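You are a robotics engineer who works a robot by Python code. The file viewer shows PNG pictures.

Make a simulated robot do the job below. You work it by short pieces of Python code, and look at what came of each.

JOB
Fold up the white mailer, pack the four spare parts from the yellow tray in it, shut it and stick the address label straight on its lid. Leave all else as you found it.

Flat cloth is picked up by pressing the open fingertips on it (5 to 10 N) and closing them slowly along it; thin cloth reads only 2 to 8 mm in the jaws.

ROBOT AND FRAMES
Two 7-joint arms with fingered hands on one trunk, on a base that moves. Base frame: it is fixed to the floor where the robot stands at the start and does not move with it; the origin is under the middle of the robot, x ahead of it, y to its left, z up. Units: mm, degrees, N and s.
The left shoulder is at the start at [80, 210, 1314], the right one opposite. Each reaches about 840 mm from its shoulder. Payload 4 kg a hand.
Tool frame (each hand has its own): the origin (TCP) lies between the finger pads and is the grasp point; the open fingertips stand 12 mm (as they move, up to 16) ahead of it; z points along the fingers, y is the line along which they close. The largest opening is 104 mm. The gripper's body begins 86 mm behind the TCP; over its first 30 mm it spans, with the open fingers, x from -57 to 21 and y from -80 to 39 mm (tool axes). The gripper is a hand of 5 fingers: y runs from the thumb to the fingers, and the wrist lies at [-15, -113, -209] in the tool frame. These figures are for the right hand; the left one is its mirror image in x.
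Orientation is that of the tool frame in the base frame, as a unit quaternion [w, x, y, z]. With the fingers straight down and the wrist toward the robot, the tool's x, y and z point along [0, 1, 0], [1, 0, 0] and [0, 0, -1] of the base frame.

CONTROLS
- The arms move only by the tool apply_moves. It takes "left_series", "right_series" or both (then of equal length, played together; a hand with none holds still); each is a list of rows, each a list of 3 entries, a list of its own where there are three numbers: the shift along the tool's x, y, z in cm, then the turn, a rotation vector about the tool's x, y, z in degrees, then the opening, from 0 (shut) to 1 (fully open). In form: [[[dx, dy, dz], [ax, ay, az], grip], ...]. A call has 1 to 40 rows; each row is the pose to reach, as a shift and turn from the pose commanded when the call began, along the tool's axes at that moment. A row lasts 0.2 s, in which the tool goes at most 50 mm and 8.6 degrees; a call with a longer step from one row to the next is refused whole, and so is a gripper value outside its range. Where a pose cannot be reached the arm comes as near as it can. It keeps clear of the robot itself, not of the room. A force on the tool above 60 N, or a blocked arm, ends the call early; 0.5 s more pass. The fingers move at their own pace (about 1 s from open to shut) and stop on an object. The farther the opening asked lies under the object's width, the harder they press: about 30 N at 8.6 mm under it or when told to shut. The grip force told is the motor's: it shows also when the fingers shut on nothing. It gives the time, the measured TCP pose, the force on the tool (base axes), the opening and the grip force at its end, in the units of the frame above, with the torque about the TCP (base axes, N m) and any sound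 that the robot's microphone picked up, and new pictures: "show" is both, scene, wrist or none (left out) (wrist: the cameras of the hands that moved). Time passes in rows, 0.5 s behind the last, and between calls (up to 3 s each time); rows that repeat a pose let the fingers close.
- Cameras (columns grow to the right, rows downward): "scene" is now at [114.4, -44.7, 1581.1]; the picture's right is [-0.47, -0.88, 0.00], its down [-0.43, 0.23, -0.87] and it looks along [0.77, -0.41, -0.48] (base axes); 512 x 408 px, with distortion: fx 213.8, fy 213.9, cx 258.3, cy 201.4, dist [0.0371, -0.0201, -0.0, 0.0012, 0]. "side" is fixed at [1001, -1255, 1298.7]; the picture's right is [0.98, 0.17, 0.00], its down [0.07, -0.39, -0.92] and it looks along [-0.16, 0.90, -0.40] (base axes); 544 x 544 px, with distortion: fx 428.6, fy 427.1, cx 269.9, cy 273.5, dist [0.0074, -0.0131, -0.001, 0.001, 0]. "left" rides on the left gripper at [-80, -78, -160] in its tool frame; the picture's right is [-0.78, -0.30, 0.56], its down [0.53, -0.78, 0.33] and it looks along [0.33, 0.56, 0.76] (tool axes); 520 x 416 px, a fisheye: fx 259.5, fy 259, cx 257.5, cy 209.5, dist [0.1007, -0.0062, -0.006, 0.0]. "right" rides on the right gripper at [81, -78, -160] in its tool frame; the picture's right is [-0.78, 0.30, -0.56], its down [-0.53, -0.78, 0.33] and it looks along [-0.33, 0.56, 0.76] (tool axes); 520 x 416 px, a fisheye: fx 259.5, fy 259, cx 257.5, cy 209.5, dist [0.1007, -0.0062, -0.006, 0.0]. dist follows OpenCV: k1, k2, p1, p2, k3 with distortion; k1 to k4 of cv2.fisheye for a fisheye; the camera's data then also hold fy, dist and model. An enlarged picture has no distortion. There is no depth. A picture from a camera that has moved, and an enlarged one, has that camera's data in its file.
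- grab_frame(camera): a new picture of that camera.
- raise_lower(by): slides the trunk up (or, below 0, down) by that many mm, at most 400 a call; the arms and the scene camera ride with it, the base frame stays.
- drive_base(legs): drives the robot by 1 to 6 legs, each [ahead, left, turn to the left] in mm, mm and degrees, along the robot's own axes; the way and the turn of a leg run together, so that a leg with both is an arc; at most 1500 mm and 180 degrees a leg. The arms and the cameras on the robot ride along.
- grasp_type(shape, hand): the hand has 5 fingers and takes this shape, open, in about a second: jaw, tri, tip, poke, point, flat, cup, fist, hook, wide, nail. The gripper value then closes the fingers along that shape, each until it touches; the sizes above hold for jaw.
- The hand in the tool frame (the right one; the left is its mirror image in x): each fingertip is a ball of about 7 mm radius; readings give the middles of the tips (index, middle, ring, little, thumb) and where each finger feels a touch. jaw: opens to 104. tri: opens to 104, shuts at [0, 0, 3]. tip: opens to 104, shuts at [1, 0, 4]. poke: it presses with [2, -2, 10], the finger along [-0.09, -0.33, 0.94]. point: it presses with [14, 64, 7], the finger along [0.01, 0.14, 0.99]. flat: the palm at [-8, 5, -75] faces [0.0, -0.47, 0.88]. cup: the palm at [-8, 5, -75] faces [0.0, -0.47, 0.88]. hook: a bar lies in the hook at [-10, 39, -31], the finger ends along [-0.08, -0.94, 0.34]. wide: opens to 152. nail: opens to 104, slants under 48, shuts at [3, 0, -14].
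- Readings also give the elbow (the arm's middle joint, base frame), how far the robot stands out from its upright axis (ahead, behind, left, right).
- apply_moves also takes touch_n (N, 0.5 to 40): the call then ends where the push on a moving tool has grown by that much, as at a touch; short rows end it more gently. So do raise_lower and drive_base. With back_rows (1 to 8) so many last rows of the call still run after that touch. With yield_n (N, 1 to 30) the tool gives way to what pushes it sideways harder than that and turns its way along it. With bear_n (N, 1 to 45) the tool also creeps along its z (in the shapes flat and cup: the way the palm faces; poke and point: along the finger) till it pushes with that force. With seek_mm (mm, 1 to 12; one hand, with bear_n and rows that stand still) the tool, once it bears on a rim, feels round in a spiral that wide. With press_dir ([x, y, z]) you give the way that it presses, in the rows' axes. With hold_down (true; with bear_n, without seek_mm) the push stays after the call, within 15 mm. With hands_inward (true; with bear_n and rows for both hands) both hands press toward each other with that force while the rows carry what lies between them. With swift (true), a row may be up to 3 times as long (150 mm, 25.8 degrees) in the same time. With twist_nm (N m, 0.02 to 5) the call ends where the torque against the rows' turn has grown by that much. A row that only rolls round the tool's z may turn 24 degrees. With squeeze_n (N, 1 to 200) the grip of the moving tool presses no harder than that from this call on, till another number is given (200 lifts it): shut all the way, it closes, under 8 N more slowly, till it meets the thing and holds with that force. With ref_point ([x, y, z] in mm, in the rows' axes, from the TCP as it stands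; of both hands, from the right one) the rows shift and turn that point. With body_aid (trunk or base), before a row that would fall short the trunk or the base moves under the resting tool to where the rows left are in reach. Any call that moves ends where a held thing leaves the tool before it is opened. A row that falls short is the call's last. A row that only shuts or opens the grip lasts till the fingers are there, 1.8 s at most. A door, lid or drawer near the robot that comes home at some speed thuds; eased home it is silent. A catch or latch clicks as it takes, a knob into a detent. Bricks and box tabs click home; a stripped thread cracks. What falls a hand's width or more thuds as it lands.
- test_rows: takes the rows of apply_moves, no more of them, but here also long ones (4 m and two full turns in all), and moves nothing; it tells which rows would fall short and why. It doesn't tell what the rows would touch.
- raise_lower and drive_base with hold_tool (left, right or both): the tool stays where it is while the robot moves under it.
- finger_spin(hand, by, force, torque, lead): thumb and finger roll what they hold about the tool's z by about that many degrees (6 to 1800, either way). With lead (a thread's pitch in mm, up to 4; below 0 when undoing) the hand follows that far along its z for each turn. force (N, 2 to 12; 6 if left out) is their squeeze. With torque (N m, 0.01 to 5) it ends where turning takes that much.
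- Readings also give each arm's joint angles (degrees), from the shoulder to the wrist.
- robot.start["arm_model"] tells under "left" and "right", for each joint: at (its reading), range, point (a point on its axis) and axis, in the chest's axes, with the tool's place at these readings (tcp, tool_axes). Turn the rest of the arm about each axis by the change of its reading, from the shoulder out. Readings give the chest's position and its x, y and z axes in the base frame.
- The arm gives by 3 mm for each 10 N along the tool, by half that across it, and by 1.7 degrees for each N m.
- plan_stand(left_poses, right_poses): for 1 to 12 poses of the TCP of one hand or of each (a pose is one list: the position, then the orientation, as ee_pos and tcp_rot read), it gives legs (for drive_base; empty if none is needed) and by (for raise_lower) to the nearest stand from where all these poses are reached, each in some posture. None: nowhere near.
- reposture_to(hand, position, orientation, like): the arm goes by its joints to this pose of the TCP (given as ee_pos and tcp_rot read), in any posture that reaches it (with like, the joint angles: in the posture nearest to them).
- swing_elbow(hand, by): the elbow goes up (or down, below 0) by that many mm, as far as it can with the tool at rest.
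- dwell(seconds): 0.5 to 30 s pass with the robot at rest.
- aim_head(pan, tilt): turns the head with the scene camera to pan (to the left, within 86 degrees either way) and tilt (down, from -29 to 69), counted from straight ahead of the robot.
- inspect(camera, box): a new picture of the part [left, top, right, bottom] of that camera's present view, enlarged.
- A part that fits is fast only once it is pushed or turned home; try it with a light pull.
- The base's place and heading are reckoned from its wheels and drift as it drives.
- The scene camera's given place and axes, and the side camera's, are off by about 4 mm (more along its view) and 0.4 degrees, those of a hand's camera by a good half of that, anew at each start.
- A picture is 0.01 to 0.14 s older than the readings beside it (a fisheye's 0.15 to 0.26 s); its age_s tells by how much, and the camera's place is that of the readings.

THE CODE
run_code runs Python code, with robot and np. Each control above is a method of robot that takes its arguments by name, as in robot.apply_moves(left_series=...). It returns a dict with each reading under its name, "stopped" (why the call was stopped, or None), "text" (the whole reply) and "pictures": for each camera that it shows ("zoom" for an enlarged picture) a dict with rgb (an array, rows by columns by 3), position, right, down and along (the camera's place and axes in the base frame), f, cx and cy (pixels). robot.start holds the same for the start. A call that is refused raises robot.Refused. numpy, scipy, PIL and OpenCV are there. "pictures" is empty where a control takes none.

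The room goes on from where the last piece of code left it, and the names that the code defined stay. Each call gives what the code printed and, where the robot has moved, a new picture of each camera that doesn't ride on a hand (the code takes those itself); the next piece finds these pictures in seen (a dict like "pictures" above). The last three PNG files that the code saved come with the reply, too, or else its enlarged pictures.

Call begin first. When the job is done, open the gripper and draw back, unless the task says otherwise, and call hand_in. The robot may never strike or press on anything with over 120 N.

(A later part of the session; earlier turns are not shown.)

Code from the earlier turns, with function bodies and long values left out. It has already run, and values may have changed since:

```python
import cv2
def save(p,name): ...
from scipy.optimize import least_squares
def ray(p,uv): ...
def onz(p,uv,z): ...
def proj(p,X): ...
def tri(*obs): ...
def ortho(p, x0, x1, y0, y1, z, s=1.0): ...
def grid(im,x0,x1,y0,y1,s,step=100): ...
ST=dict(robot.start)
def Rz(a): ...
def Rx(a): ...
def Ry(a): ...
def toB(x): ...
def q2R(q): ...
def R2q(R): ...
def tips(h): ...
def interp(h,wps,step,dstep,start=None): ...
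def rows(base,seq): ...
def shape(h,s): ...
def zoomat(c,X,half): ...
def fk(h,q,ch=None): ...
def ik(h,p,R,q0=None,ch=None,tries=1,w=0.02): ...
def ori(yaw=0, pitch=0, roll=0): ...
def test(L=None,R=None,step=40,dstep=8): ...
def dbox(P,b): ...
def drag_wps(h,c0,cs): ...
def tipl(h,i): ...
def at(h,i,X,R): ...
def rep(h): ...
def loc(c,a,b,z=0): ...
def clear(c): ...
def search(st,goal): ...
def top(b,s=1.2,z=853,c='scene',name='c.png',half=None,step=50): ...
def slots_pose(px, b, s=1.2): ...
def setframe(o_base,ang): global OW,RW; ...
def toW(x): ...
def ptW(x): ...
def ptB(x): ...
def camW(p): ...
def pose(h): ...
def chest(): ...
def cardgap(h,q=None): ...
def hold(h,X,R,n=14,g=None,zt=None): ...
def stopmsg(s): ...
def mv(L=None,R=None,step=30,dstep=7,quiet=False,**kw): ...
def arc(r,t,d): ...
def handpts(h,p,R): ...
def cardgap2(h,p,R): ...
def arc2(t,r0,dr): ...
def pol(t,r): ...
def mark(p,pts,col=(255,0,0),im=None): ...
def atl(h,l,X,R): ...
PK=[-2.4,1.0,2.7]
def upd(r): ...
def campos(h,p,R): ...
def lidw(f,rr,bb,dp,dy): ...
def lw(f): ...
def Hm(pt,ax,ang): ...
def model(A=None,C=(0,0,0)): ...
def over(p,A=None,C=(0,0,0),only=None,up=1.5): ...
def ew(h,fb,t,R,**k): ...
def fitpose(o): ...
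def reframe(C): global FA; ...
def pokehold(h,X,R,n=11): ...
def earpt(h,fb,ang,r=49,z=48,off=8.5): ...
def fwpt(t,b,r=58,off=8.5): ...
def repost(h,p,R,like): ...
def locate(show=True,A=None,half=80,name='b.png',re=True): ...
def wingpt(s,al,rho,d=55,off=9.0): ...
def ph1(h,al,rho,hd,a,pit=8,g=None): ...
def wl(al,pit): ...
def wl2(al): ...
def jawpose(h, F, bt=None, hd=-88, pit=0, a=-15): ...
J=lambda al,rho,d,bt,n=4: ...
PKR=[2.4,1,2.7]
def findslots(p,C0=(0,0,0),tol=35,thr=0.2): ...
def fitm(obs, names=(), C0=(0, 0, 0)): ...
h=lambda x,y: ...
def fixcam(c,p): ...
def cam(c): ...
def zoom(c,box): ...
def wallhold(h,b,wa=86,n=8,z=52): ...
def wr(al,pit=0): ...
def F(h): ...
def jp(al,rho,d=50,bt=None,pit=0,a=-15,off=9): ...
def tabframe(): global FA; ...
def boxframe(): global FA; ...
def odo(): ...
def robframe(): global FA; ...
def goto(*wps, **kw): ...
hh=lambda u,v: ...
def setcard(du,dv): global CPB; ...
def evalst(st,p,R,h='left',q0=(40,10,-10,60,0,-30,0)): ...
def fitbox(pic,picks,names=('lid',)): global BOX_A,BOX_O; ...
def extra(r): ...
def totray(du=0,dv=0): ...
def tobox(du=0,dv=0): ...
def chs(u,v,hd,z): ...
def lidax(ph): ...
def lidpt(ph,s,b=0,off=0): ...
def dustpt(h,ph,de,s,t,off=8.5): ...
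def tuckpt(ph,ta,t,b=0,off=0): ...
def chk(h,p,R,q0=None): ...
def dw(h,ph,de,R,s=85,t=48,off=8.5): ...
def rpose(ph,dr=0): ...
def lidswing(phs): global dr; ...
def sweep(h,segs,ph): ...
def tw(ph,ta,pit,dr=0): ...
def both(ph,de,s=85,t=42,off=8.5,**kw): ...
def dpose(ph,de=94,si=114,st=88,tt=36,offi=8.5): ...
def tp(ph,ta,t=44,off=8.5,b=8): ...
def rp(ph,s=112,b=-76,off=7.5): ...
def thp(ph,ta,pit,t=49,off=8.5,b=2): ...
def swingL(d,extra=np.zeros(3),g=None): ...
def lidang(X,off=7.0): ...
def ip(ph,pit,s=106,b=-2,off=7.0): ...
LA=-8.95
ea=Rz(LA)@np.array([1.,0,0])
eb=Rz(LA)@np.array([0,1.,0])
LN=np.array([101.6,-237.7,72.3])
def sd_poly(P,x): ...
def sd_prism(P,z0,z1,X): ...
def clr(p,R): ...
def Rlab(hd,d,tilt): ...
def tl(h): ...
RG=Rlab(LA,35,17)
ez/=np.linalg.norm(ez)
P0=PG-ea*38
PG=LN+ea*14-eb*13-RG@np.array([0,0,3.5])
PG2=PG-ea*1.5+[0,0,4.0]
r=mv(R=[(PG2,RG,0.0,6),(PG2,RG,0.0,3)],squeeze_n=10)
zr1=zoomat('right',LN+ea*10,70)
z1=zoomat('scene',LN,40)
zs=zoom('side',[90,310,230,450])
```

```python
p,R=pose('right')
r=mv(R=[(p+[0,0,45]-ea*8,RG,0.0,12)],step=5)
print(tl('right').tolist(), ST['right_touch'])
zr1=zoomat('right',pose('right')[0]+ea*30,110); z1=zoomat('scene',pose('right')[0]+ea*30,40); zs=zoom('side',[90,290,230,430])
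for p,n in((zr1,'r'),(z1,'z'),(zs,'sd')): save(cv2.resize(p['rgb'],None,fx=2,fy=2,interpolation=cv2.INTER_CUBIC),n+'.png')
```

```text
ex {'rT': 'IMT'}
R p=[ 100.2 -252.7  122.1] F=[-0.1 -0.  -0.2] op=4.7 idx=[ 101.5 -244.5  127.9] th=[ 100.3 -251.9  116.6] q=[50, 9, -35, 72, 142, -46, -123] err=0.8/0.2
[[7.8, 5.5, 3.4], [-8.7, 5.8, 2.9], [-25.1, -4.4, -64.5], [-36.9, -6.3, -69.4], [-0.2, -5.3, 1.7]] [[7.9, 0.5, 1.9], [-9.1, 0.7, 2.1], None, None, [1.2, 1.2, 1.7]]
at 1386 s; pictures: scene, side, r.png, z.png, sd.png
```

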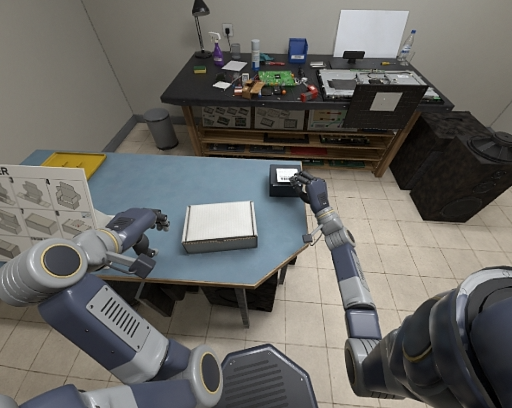

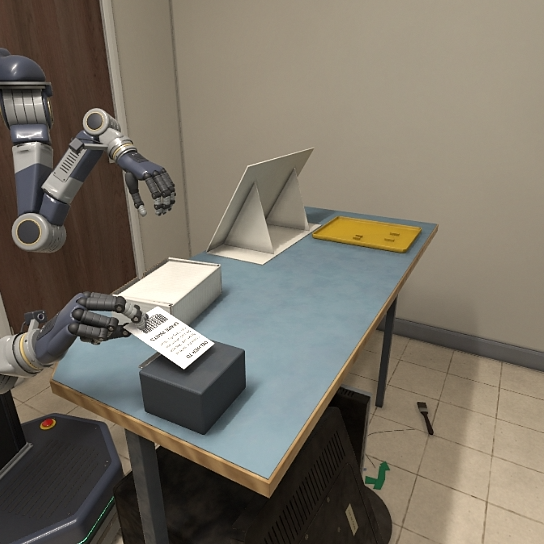

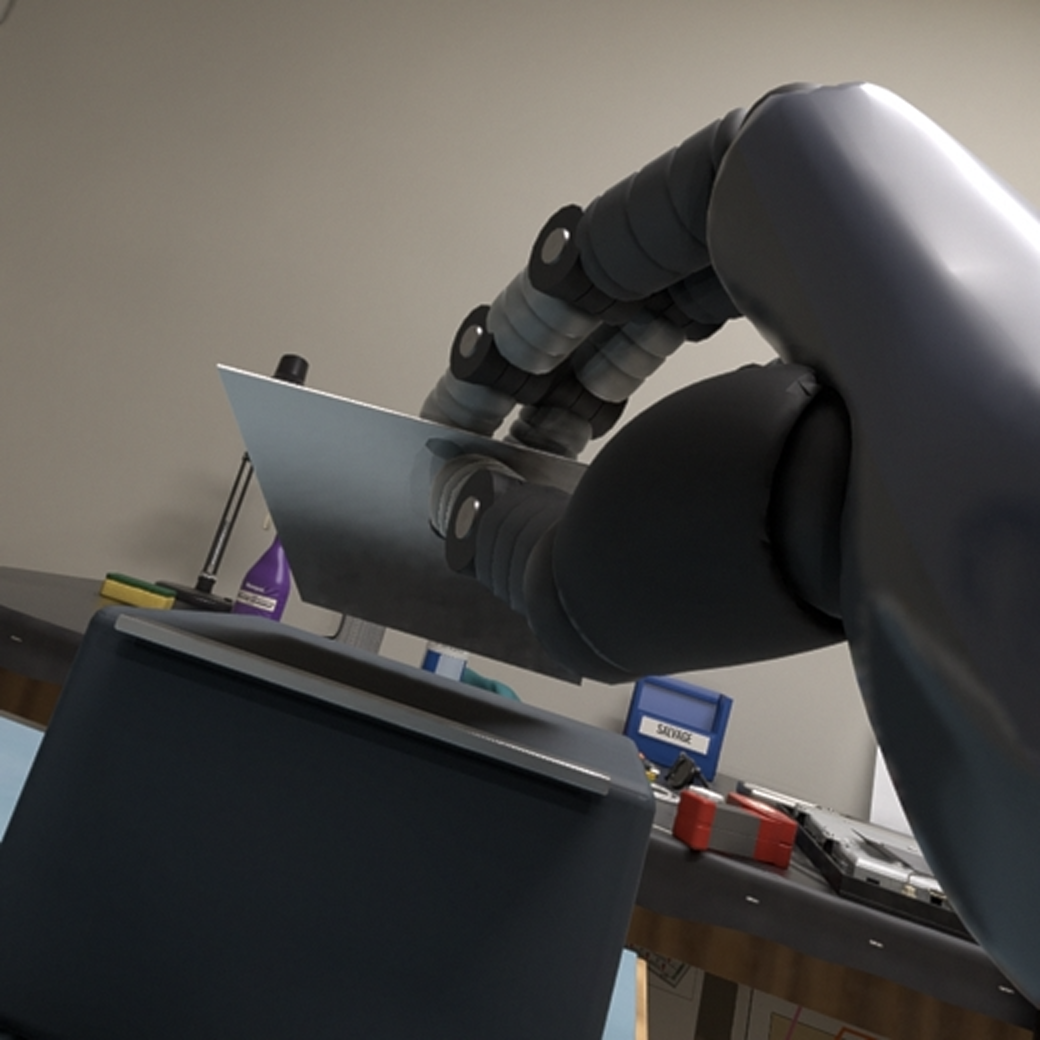

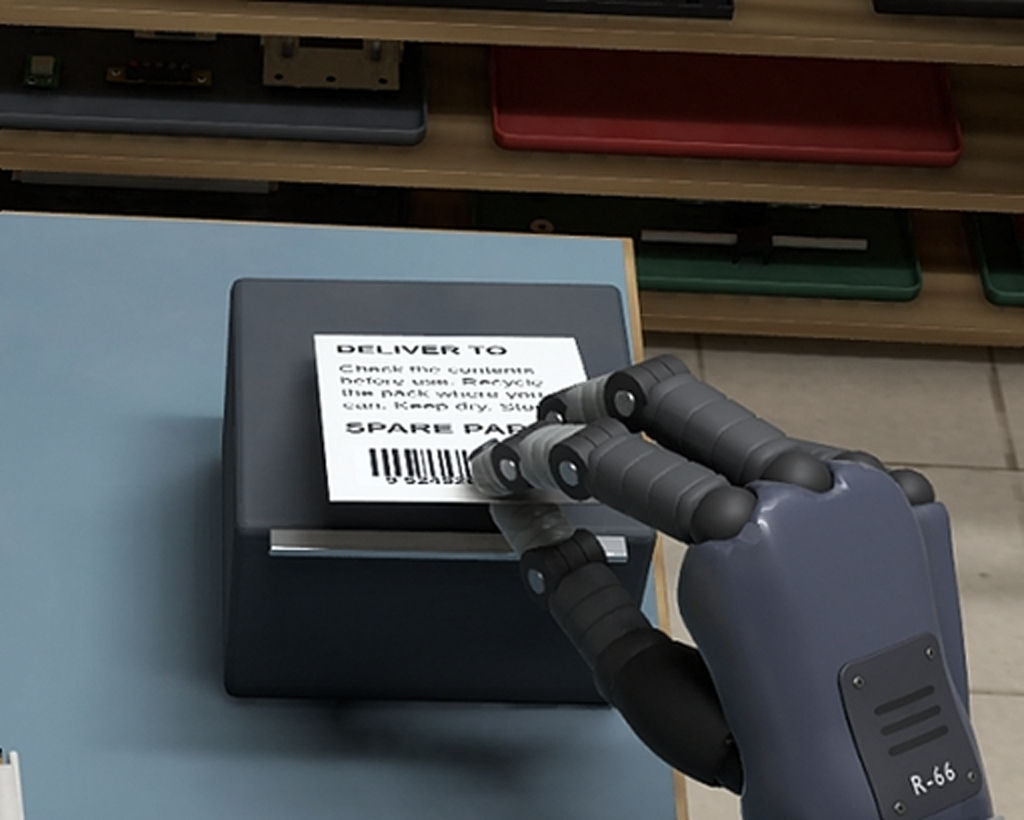

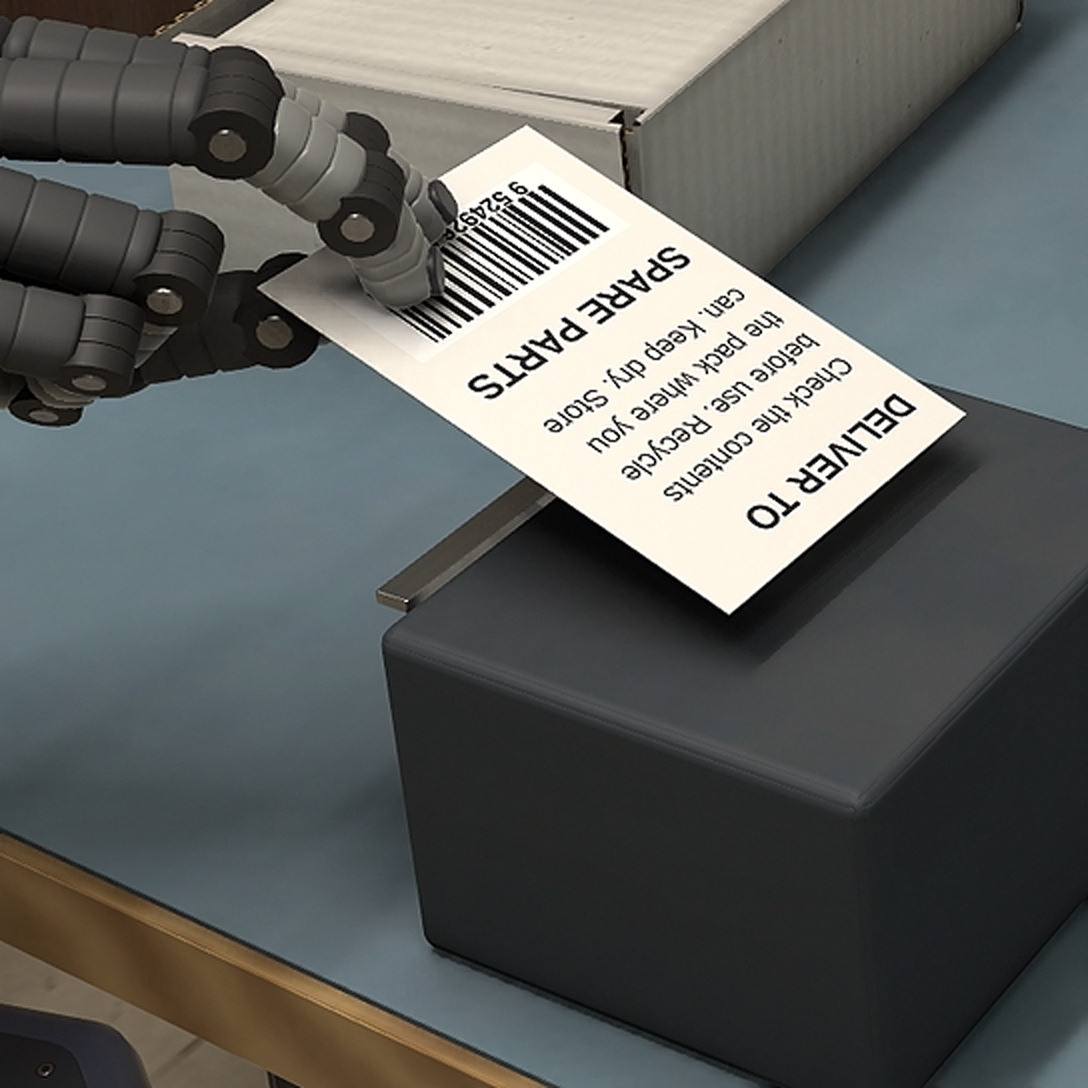

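```python
LW,LL=76.,116.
LC=dict(FL=(LL/2,LW/2,0),FR=(LL/2,-LW/2,0),NL=(-LL/2,LW/2,0),NR=(-LL/2,-LW/2,0))
def fitlab(obs,x0):
    def f(x):
        Rl=Rz(x[3])@Ry(x[4])@Rx(x[5]); e=[]
        for p,uv,k in obs:
            X=x[:3]+Rl@np.array(LC[k]); e+=list((proj(p,X)-hh(*uv))/p['f']*np.linalg.norm(X-p['position']))
        return np.array(e)
    s_=least_squares(f,np.array(x0,float)); print('lab',s_.x.round(1),'res',np.abs(s_.fun).max().round(1)); x=s_.x
    return x[:3],Rz(x[3])@Ry(x[4])@Rx(x[5])
c,Rl=fitlab([(z1,(314,335),'FL'),(z1,(574,337),'FR'),(z1,(329,501),'NL'),(zr1,(218,365),'NL'),(zr1,(301,600),'FL'),(zr1,(582,685),'FR')],(145,-245,100,-9,22,0))
p,R=pose('right'); cT=R.T@(c-p); RT=R.T@Rl
print(cT, 'pinch in label',Rl.T@(p+R@[0,0,2.5]-c))
def hand_for(far,hd,tilt,roll=0):
    Rl=Rz(hd)@Ry(tilt)@Rx(roll); c=np.array(far,float)-Rl@np.array([LL/2,0,0]); R=Rl@RT.T; return c-R@cT,R
for t in (22,16,12):
    pp,RR=hand_for((61,-2,77),-1.5,t); chk('right',pp,RR,ST['right_joint angles']); print(t,clr(pp,RR))
```

```text
lab [ 147.2 -245.1  105.7   -9.3   19.5   -1.1] res 2.3
[-15.4  -2.6  47.8] pinch in label [-46.  -13.7   0.2]
right [-38. -15. 117.] e 0.0 q [45, -23, -49, 89, 139, -40, -143] mar 25 card [698, 504, 366] 362.0 elb [-521. -194.  124.]
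22 {'cam': (84, 127), 'wr': (36, 107), 'ring': (34, 66), 'heel': (59, 31), 'camarm': (81, 138)}
right [-41. -14. 106.] e 0.0 q [48, -21, -51, 82, 143, -50, -150] mar 21 card [691, 501, 367] 363.0 elb [-511. -194.  120.]
16 {'cam': (58, 127), 'wr': (16, 103), 'ring': (8, 65), 'heel': (39, 30), 'camarm': (55, 137)}
right [-43. -14.  99.] e 0.0 q [50, -19, -53, 77, 146, -56, -154] mar 18 card [688, 499, 367] 364.0 elb [-501. -198.  116.]
12 {'cam': (42, 125), 'wr': (7, 100), 'ring': (-9, 62), 'heel': (25, 29), 'camarm': (38, 135)}
at 1386 s; pictures: none, as the robot has not moved
```

```python
p,R=pose('right')
pp,RR=hand_for((61,-2,92),-1.5,18)
mv(R=[(p+[0,0,40],R,0.0,3),(pp+[0,0,35],RR,0.0,1),(pp,RR,0.0,5)],step=18,dstep=3)
z1=zoomat('scene',np.array([5,0,75.]),52); zs=zoom('side',[90,220,230,360]); zr1=zoomat('right',pose('right')[0]+[30,10,-20],120)
for p_,n in((zr1,'r'),(z1,'z'),(zs,'sd')): save(cv2.resize(p_['rgb'],None,fx=2,fy=2,interpolation=cv2.INTER_CUBIC),n+'.png')
print(PK,PKR)
for yw in (-30,-45,-60,-75):
    for pt in (20,35):
        pl,Rl_=atl('left',PK,(53,10,80),ori(yw,pt)); print(yw,pt,'cam',campos('left',pl,Rl_).round()); chk('left',pl,Rl_,ST['left_joint angles'])
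```

```text
ex {'rT': 'IMT'}
R p=[-39.8 -12.8 126. ] F=[-0.3 -0.5  0.1] op=3.7 idx=[-40.3  -4.2 131.5] th=[-39.3 -11.4 120. ] q=[46, -22, -50, 88, 141, -44, -147] err=2.1/0.1
[-2.4, 1.0, 2.7] [2.4, 1, 2.7]
-30 20 cam [-98.   8. 206.]
left [53. 13. 82.] e 0.0 q [-54, 32, 60, 92, 12, -66, -48] mar 49 card [435, 240, 240] 186.0 elb [-363.   31.  135.]
-30 35 cam [-123.   22.  168.]
left [52. 13. 82.] e 0.0 q [-62, 22, 70, 93, 36, -52, -60] mar 45 card [442, 230, 230] 176.0 elb [-406.   54.  115.]
-45 20 cam [-94.  47. 206.]
left [53. 13. 82.] e 0.0 q [-44, 37, 59, 85, 19, -79, -65] mar 36 card [414, 194, 194] 143.0 elb [-324.   31.  151.]
-45 35 cam [-114.   67.  168.]
left [53. 13. 82.] e 0.0 q [-49, 33, 70, 85, 39, -74, -78] mar 41 card [425, 176, 176] 124.0 elb [-348.   33.  140.]
-60 20 cam [-79.  84. 206.]
left [54. 13. 82.] e 0.0 q [-34, 44, 57, 75, 21, -91, -79] mar 24 card [388, 155, 155] 113.0 elb [-283.   41.  172.]
-60 35 cam [-93. 108. 168.]
left [54. 13. 82.] e 0.0 q [-35, 41, 66, 73, 35, -91, -89] mar 24 card [390, 127, 127] 87.0 elb [-292.   43.  164.]
-75 20 cam [-56. 115. 206.]
left [55. 12. 82.] e 0.0 q [-26, 51, 53, 61, 19, -100, -90] mar 15 card [358, 127, 127] 110.0 elb [-244.   58.  196.]
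-75 35 cam [-63. 143. 168.]
left [55. 13. 82.] e 0.0 q [-23, 49, 62, 56, 29, -102, -98] mar 13 card [350, 96, 96] 88.0 elb [-244.   68.  192.]
at 1391 s; pictures: scene, side, r.png, z.png, sd.png
```

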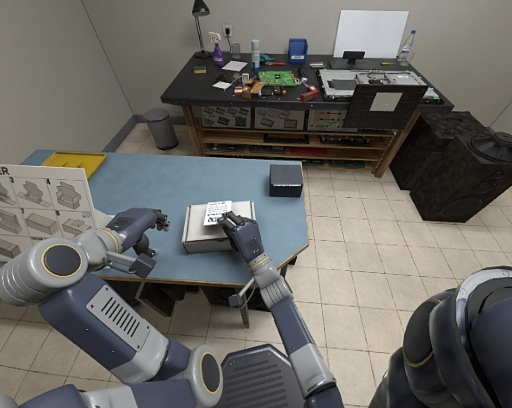

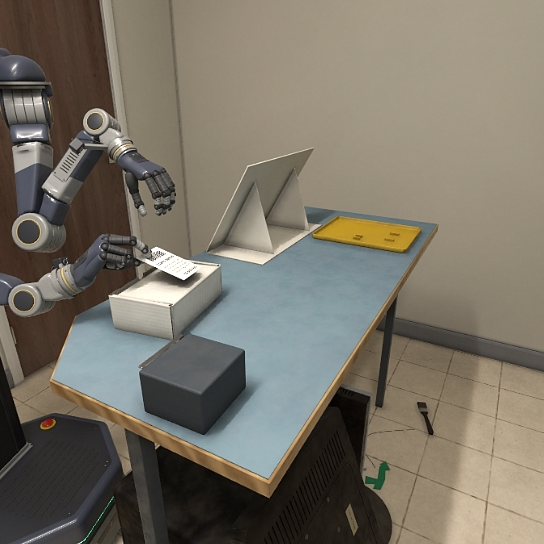

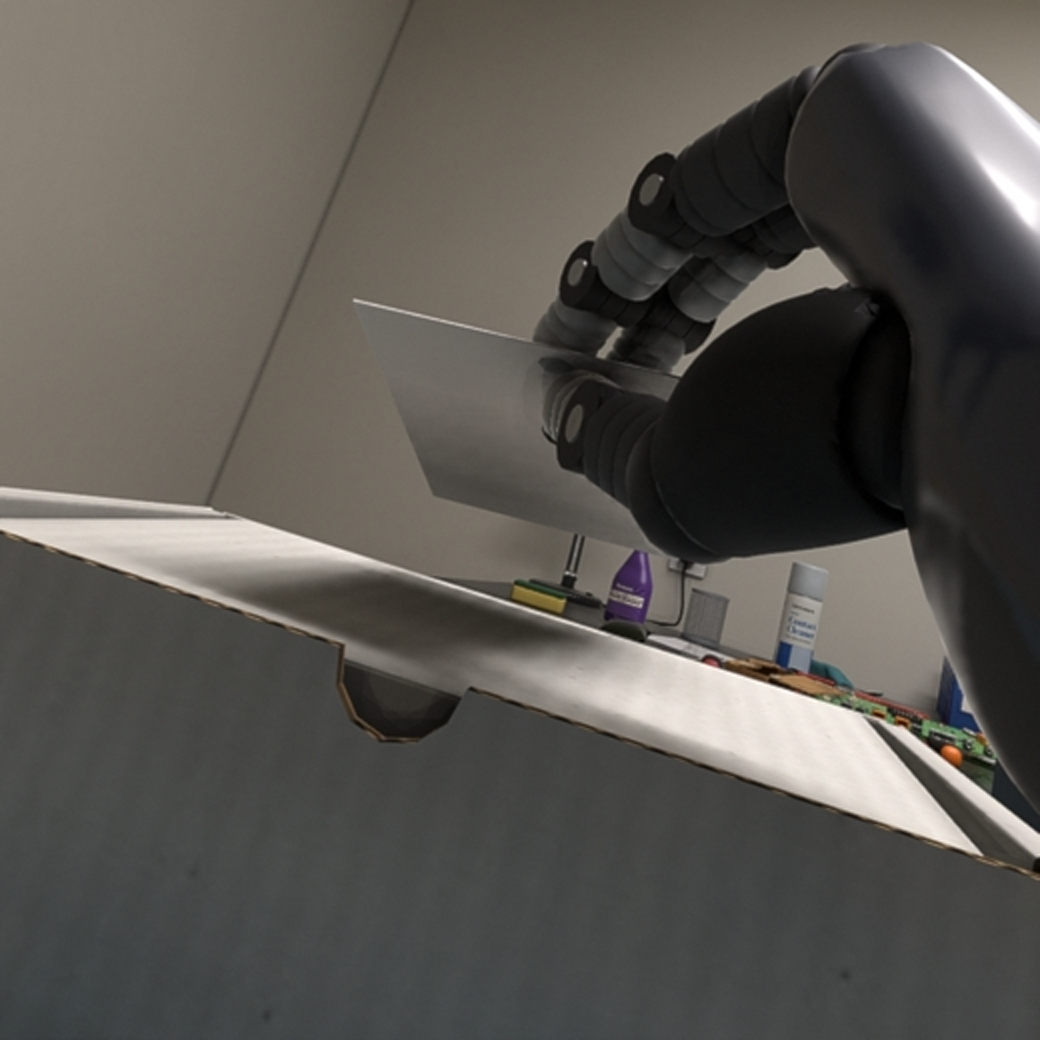

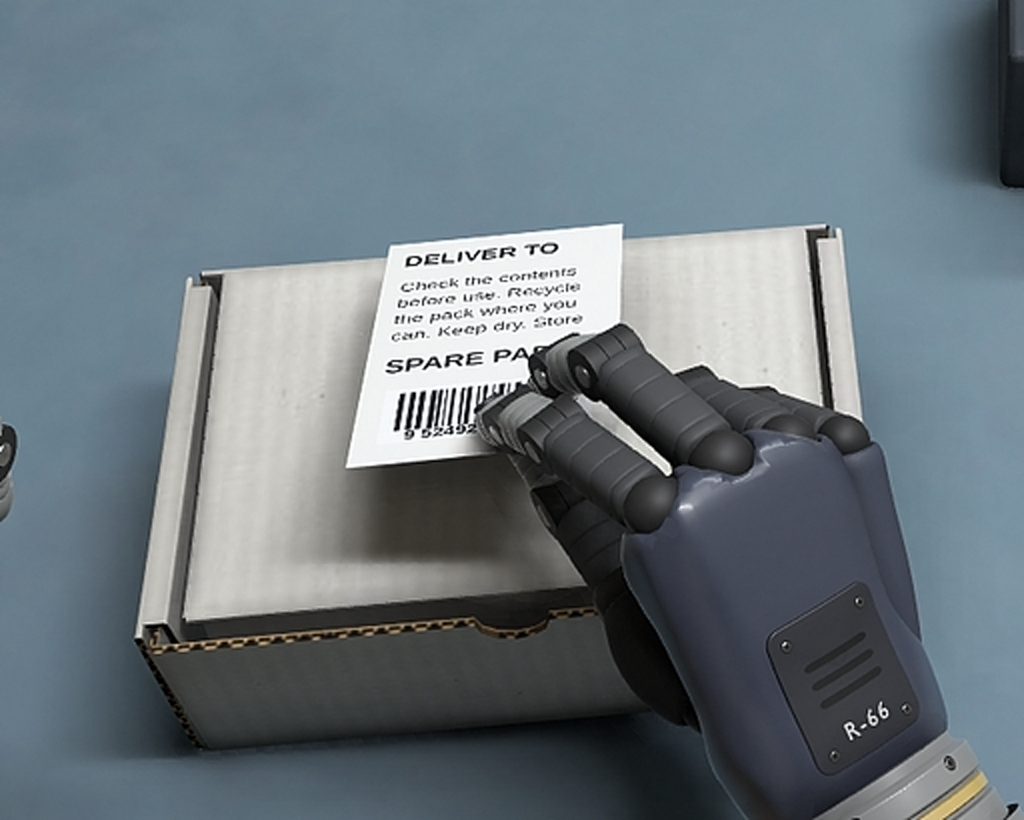

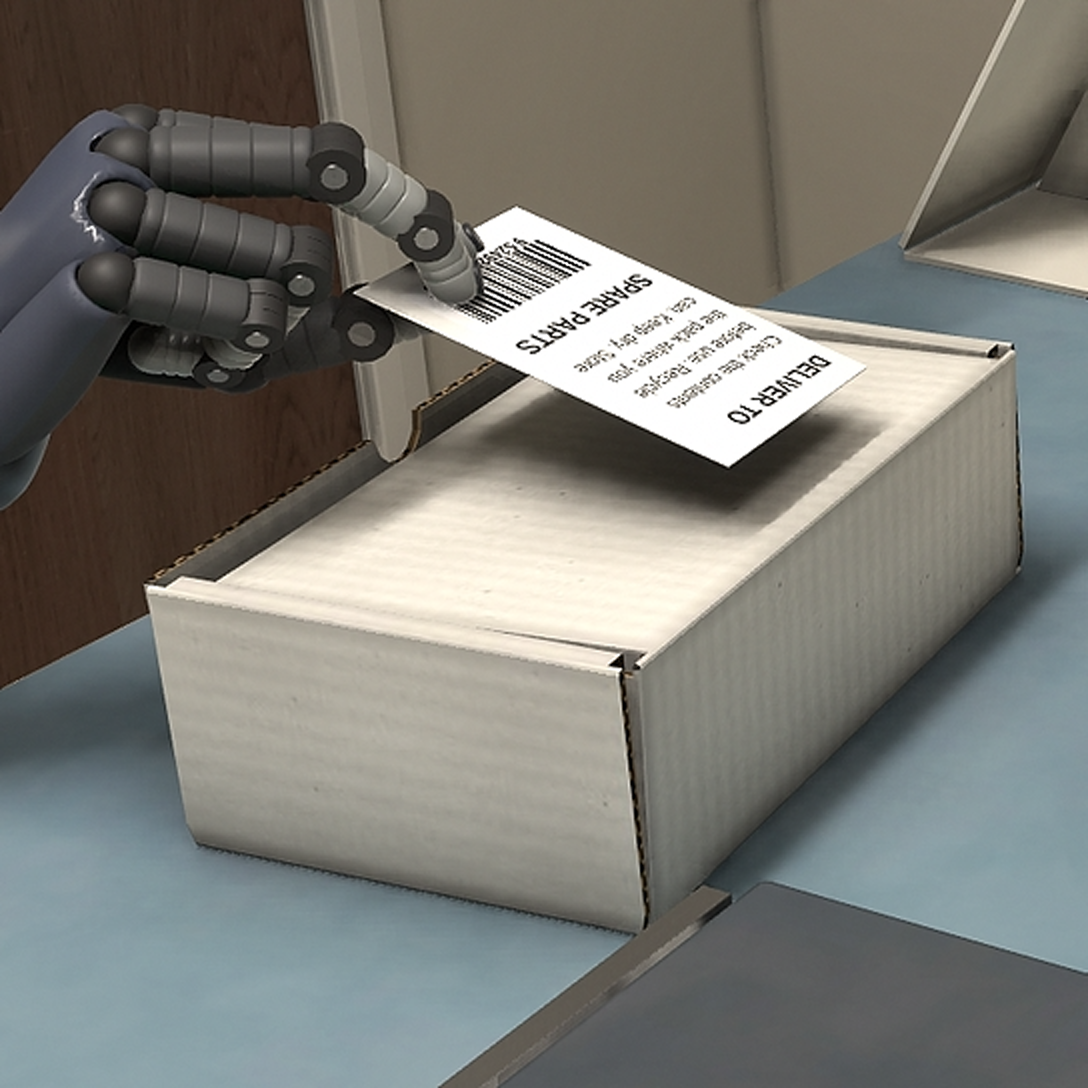

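```python
shape('left','poke')
RP=ori(-52,25)
print(test(L=[(*atl('left',PK,(-20,110,165),ori(-35,20)),None,1),(*atl('left',PK,(50,60,135),RP),None,1)]) if False else '')
mv(L=[(*atl('left',PK,(-20,110,165),ori(-35,20)),None,1),(*atl('left',PK,(50,60,135),RP),None,3)],step=20,dstep=5)
print(toW(np.array(ST['left_elbow'])) if False else '', cardgap('left',np.array(ST['left_joint angles'])))
z1=zoomat('scene',np.array([5,0,75.]),48); zl1=zoomat('left',np.array([5,0,80.]),170)
for p_,n in((zl1,'l'),(z1,'z')): save(cv2.resize(p_['rgb'],None,fx=2,fy=2,interpolation=cv2.INTER_CUBIC),n+'.png')
```

```text
ex {'rT': 'IMT'}
L p=[ 50.4  62.9 135.6] F=[ 0.2  0.1 -0.2] op=0.1 idx=[ 50.4  59.9 133.6] th=[ 33.4  75.  171. ] q=[-31, 42, 56, 86, 26, -96, -72] err=1.5/0.1
 [374, 146, 146]
at 1395 s; pictures: scene, side, l.png, z.png
```

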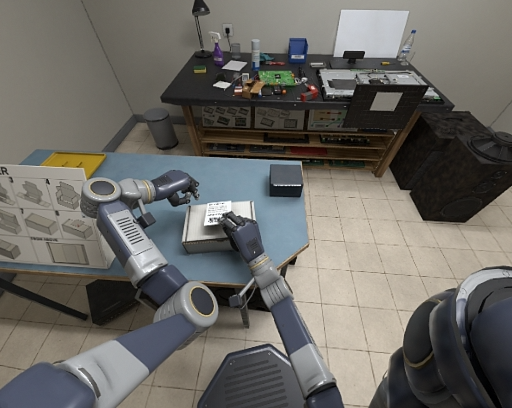

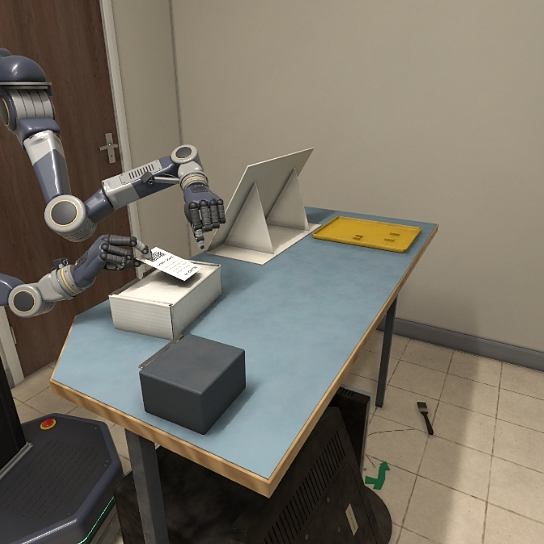

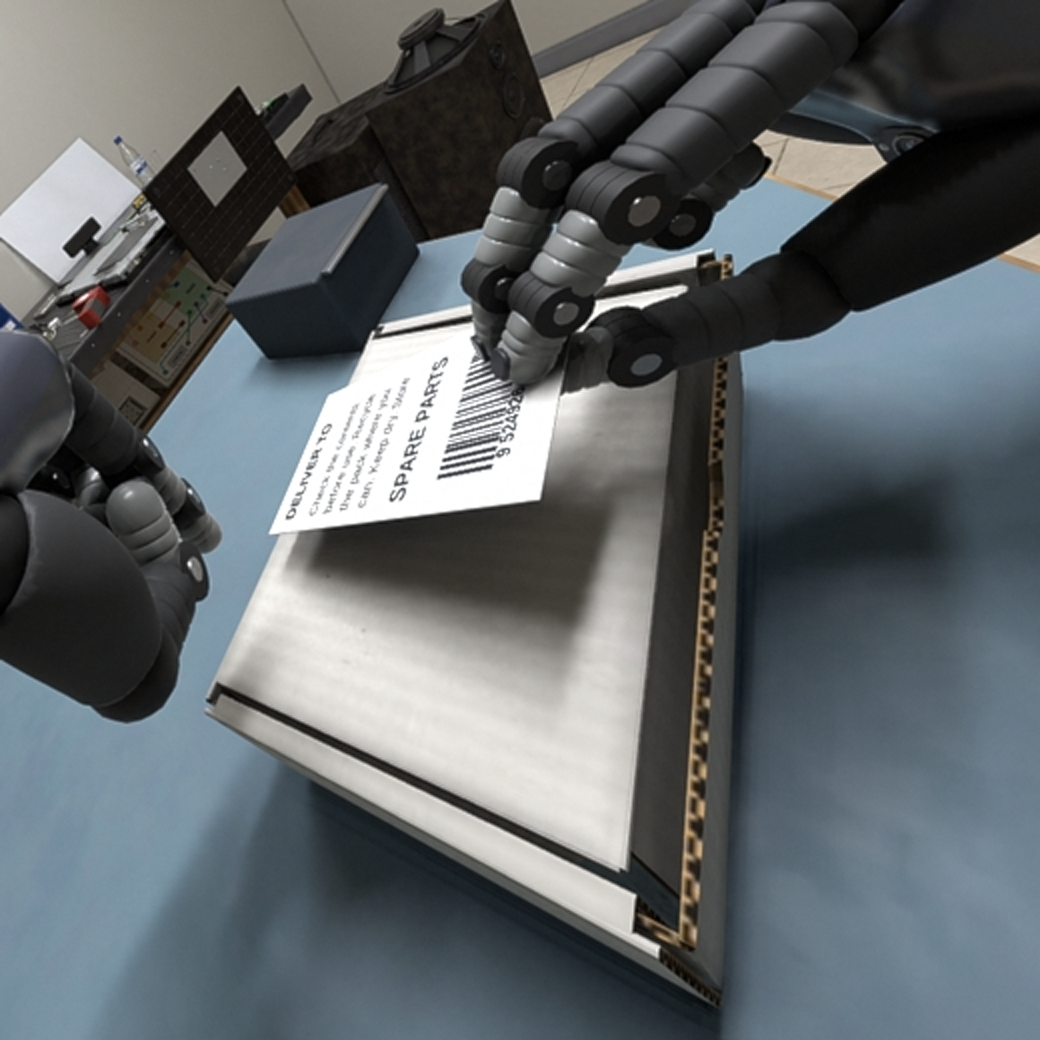

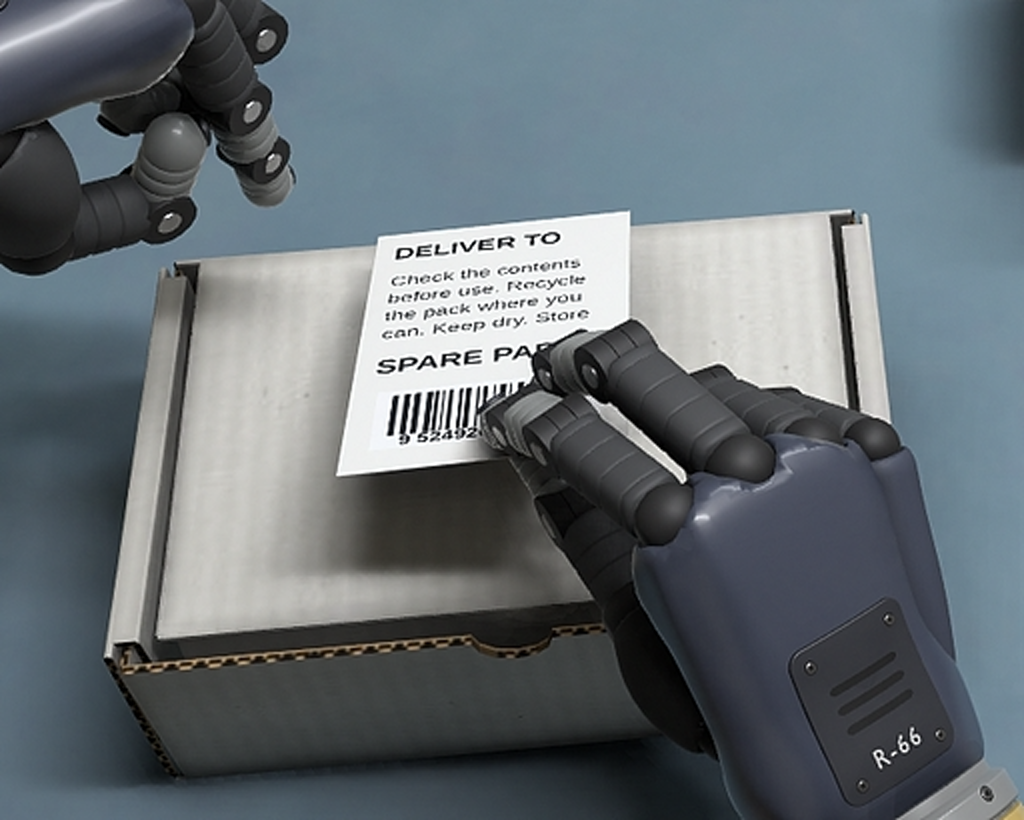

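```python
P={}
for k,a,b in [('FL',(378,236),(270,533)),('FR',(630,211),(328,394)),('NL',(337,475),(541,500)),('BL',(199,263),(218,683)),('BR',(832,213),(383,331)),('LF',(157,639),(626,870)),('nL',(472,637),(707,531)),('nR',(553,629),(713,462))]:
    X,e=tri((z1,hh(*a)),(zl1,hh(*b))); P[k]=X; print(k,X.round(1),e)
an=lambda v: round(float(np.degrees(np.arctan2(v[1],v[0]))),2)
print('label far edge',an(P['FL']-P['FR'])-90,'side',an(P['FL']-P['NL']),'len',np.linalg.norm(P['FL']-P['NL']).round(1),np.linalg.norm(P['FL']-P['FR']).round(1))
print('lid back',an(P['BL']-P['BR'])-90,'side',an(P['BL']-P['LF']),np.linalg.norm(P['BL']-P['LF']).round(1),np.linalg.norm(P['BL']-P['BR']).round(1))
print('mid far',(P['FL']+P['FR'])/2,'mid back',(P['BL']+P['BR'])/2)
```

```text
FL [60.1 37.2 94.7] [1.6, 1.6]
FR [ 58.3 -39.3  97.7] [0.9, 0.9]
NL [-50.9  40.1 129.9] [2.1, 2.1]
BL [75.9 97.1 71.6] [1.7, 1.7]
BR [  59.5 -101.2   81.7] [3.5, 3.5]
LF [-60.5  99.4  76.5] [1.5, 1.5]
nL [-71.8  13.3  76.9] [1.6, 1.6]
nR [-73.   -9.   78.2] [1.6, 1.6]
label far edge -1.3700000000000045 side -1.5 len 116.5 76.5
lid back -4.739999999999995 side -0.96 136.6 199.3
mid far [59.2 -1.  96.2] mid back [67.7 -2.1 76.6]
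at 1395 s; pictures: none, as the robot has not moved
```

```python
for nm,pic,pts in [('scene',z1,[(199,263),(832,213),(157,639)]),('left',zl1,[(218,683),(383,331),(626,870)])]:
    B=[onz(pic,hh(*uv),zz) for uv,zz in zip(pts,(76.5,76.5,72.5))]
    print(nm,[b.round(1).tolist() for b in B],'back',an(B[0]-B[1])-90,'side',an(B[0]-B[2]))
pp,RR=hand_for((61,-2,78),-1.5,17)
mv(R=[(pp,RR,0.0,8),(pp,RR,0.0,2)],step=3,touch_n=2)
def looklab(a0=-85,a1=85,zz=76.5):
    global z1,zl1,zs
    z1=zoomat('scene',np.array([5,0,75.]),48); zl1=zoomat('left',np.array([10,0,80.]),150); zs=zoom('side',[130,240,220,330])
    ims=[grid(ortho(p_,a0,a1,-120,120,zz,4),a0,a1,-120,120,4,20) for p_ in (z1,zl1)]
    save(np.vstack(ims),'o.png'); save(cv2.resize(zs['rgb'],None,fx=2,fy=2,interpolation=cv2.INTER_CUBIC),'sd.png')
looklab()
zr1=zoomat('right',pose('right')[0]+[50,10,-20],100); save(cv2.resize(zr1['rgb'],None,fx=2,fy=2,interpolation=cv2.INTER_CUBIC),'r.png')
```

```text
scene [[73.9, 96.3, 76.5], [68.5, -101.5, 76.5], [-56.8, 99.7, 72.5]] back -1.5699999999999932 side -1.47
left [[68.9, 97.6, 76.5], [59.5, -105.3, 76.5], [-60.9, 100.0, 72.5]] back -2.6500000000000057 side -1.02
  ex {'rT': 'IMT'}
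R p=[-41.4 -15.6 110. ] F=[ 0.1 -0.5 -0.9] op=3.0 idx=[-43.   -7.4 116. ] th=[-40.8 -14.2 104. ] q=[49, -23, -50, 84, 139, -49, -147] err=1.7/0.2
at 1398 s; pictures: scene, side, o.png, sd.png, r.png
```

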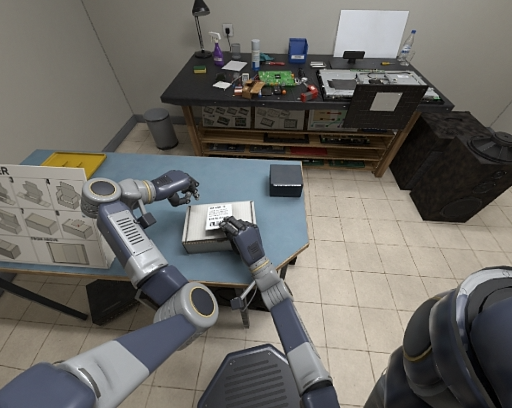

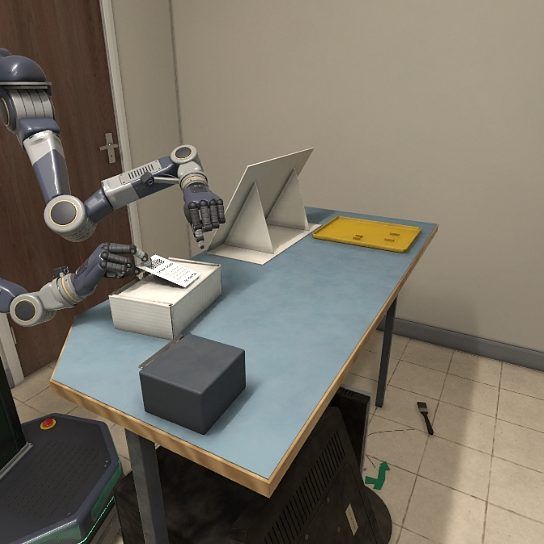

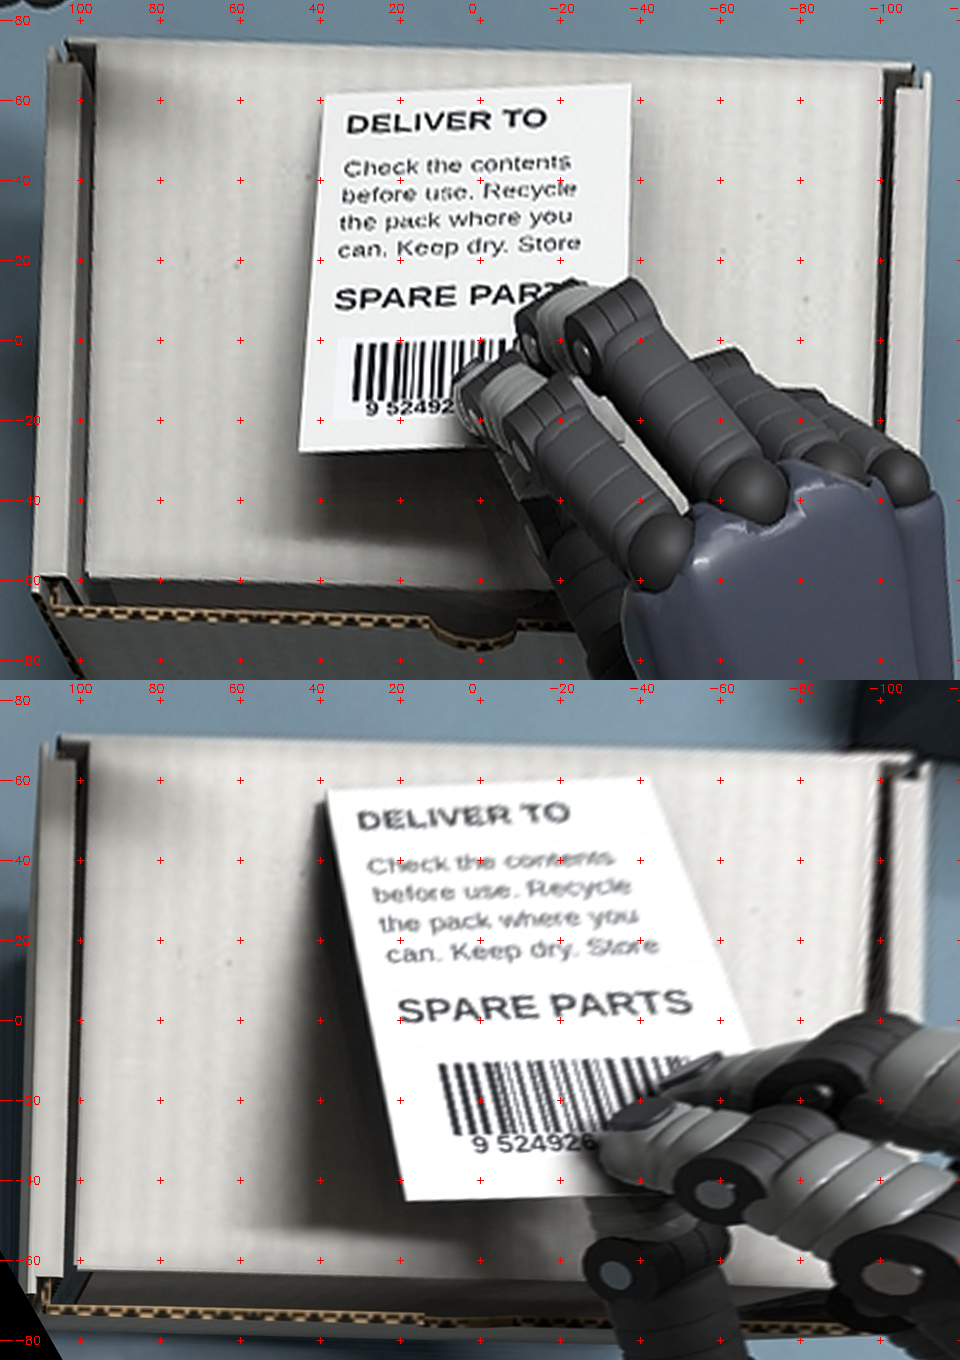

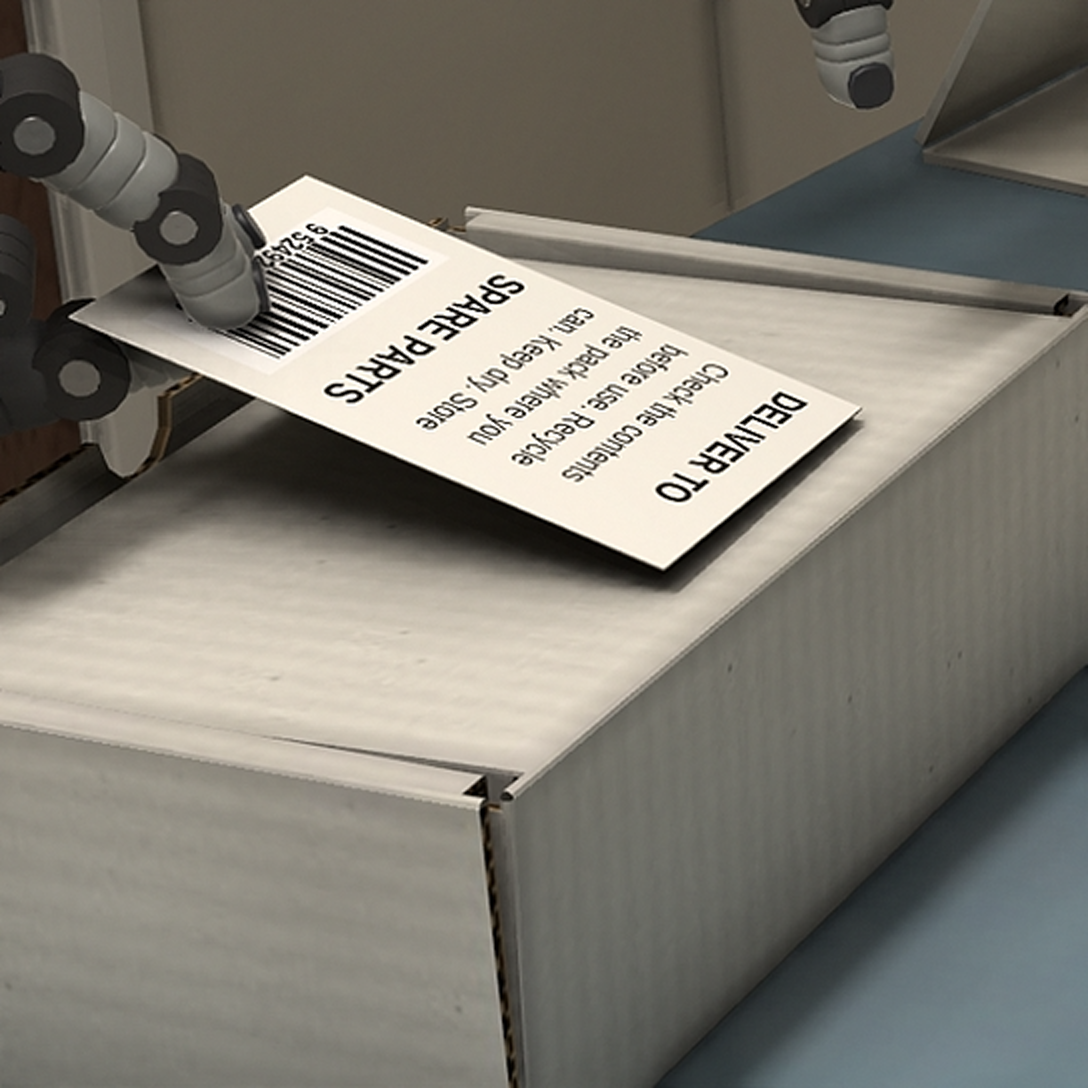

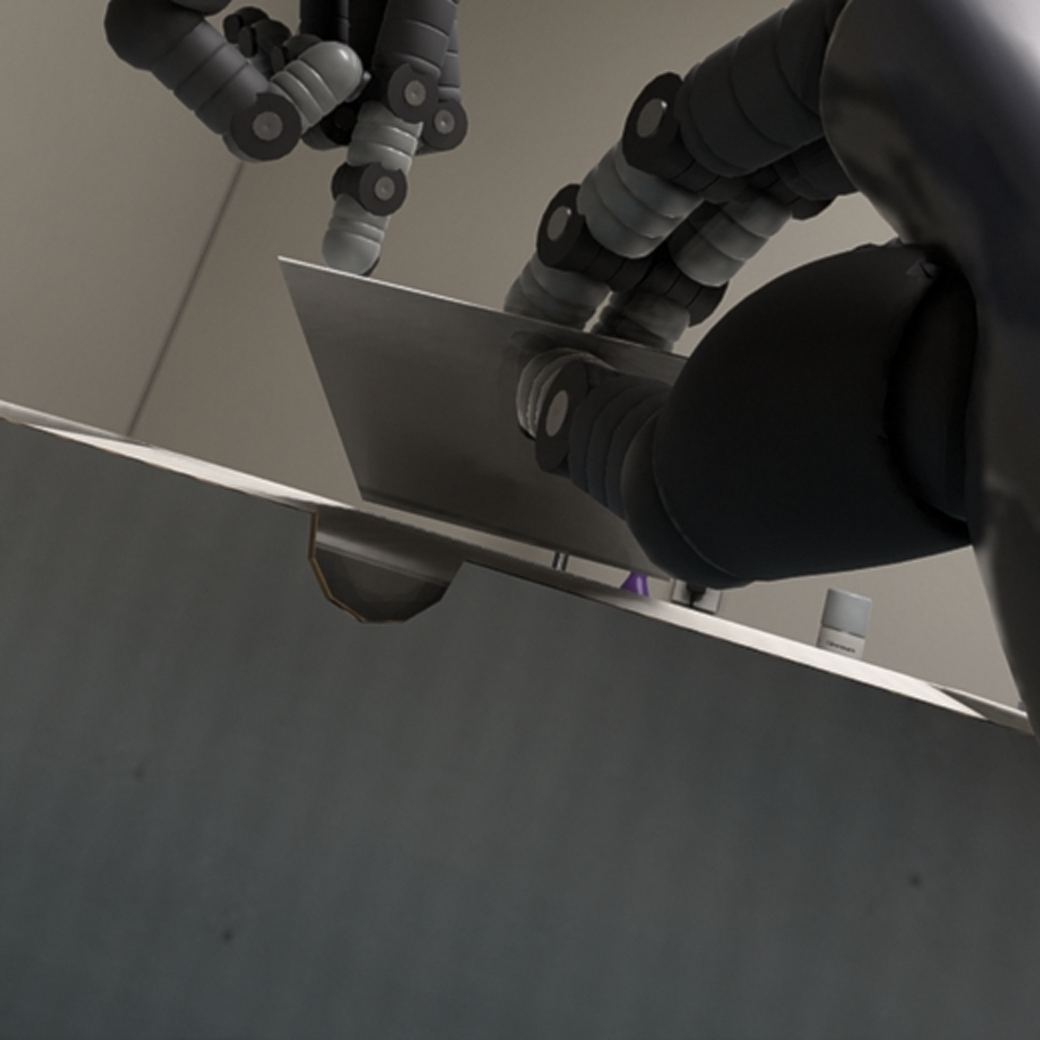

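```python
def setlab(far,hd,tilt,roll):
    global cT,RT
    p,R=pose('right'); Rl=Rz(hd)@Ry(tilt)@Rx(roll); c=np.array(far,float)-Rl@np.array([LL/2,0,0]); cT=R.T@(c-p); RT=R.T@Rl
setlab((58.9,0,81),-0.4,17,-3)
pp,RR=hand_for((64.5,-2.2,78),-1.6,16.5); print(clr(pp,RR))
mv(R=[(pp+[0,0,2],RR,0.0,4),(pp,RR,0.0,3),(pp,RR,0.0,2)],step=3,touch_n=2)
looklab()
zr1=zoomat('right',pose('right')[0]+[50,10,-20],100); save(cv2.resize(zr1['rgb'],None,fx=2,fy=2,interpolation=cv2.INTER_CUBIC),'r.png')
```

```text
{'cam': (57, 123), 'wr': (10, 102), 'ring': (4, 64), 'heel': (36, 28), 'camarm': (53, 135)}
  ex {'rT': 'IMT'}
R p=[-34.3 -15.5 102.6] F=[0.4 0.6 0.3] op=2.7 idx=[-35.7  -7.5 109. ] th=[-33.6 -13.9  96.7] q=[60, -26, -54, 80, 136, -55, -147] err=3.5/0.3
at 1400 s; pictures: scene, side, o.png, sd.png, r.png
```

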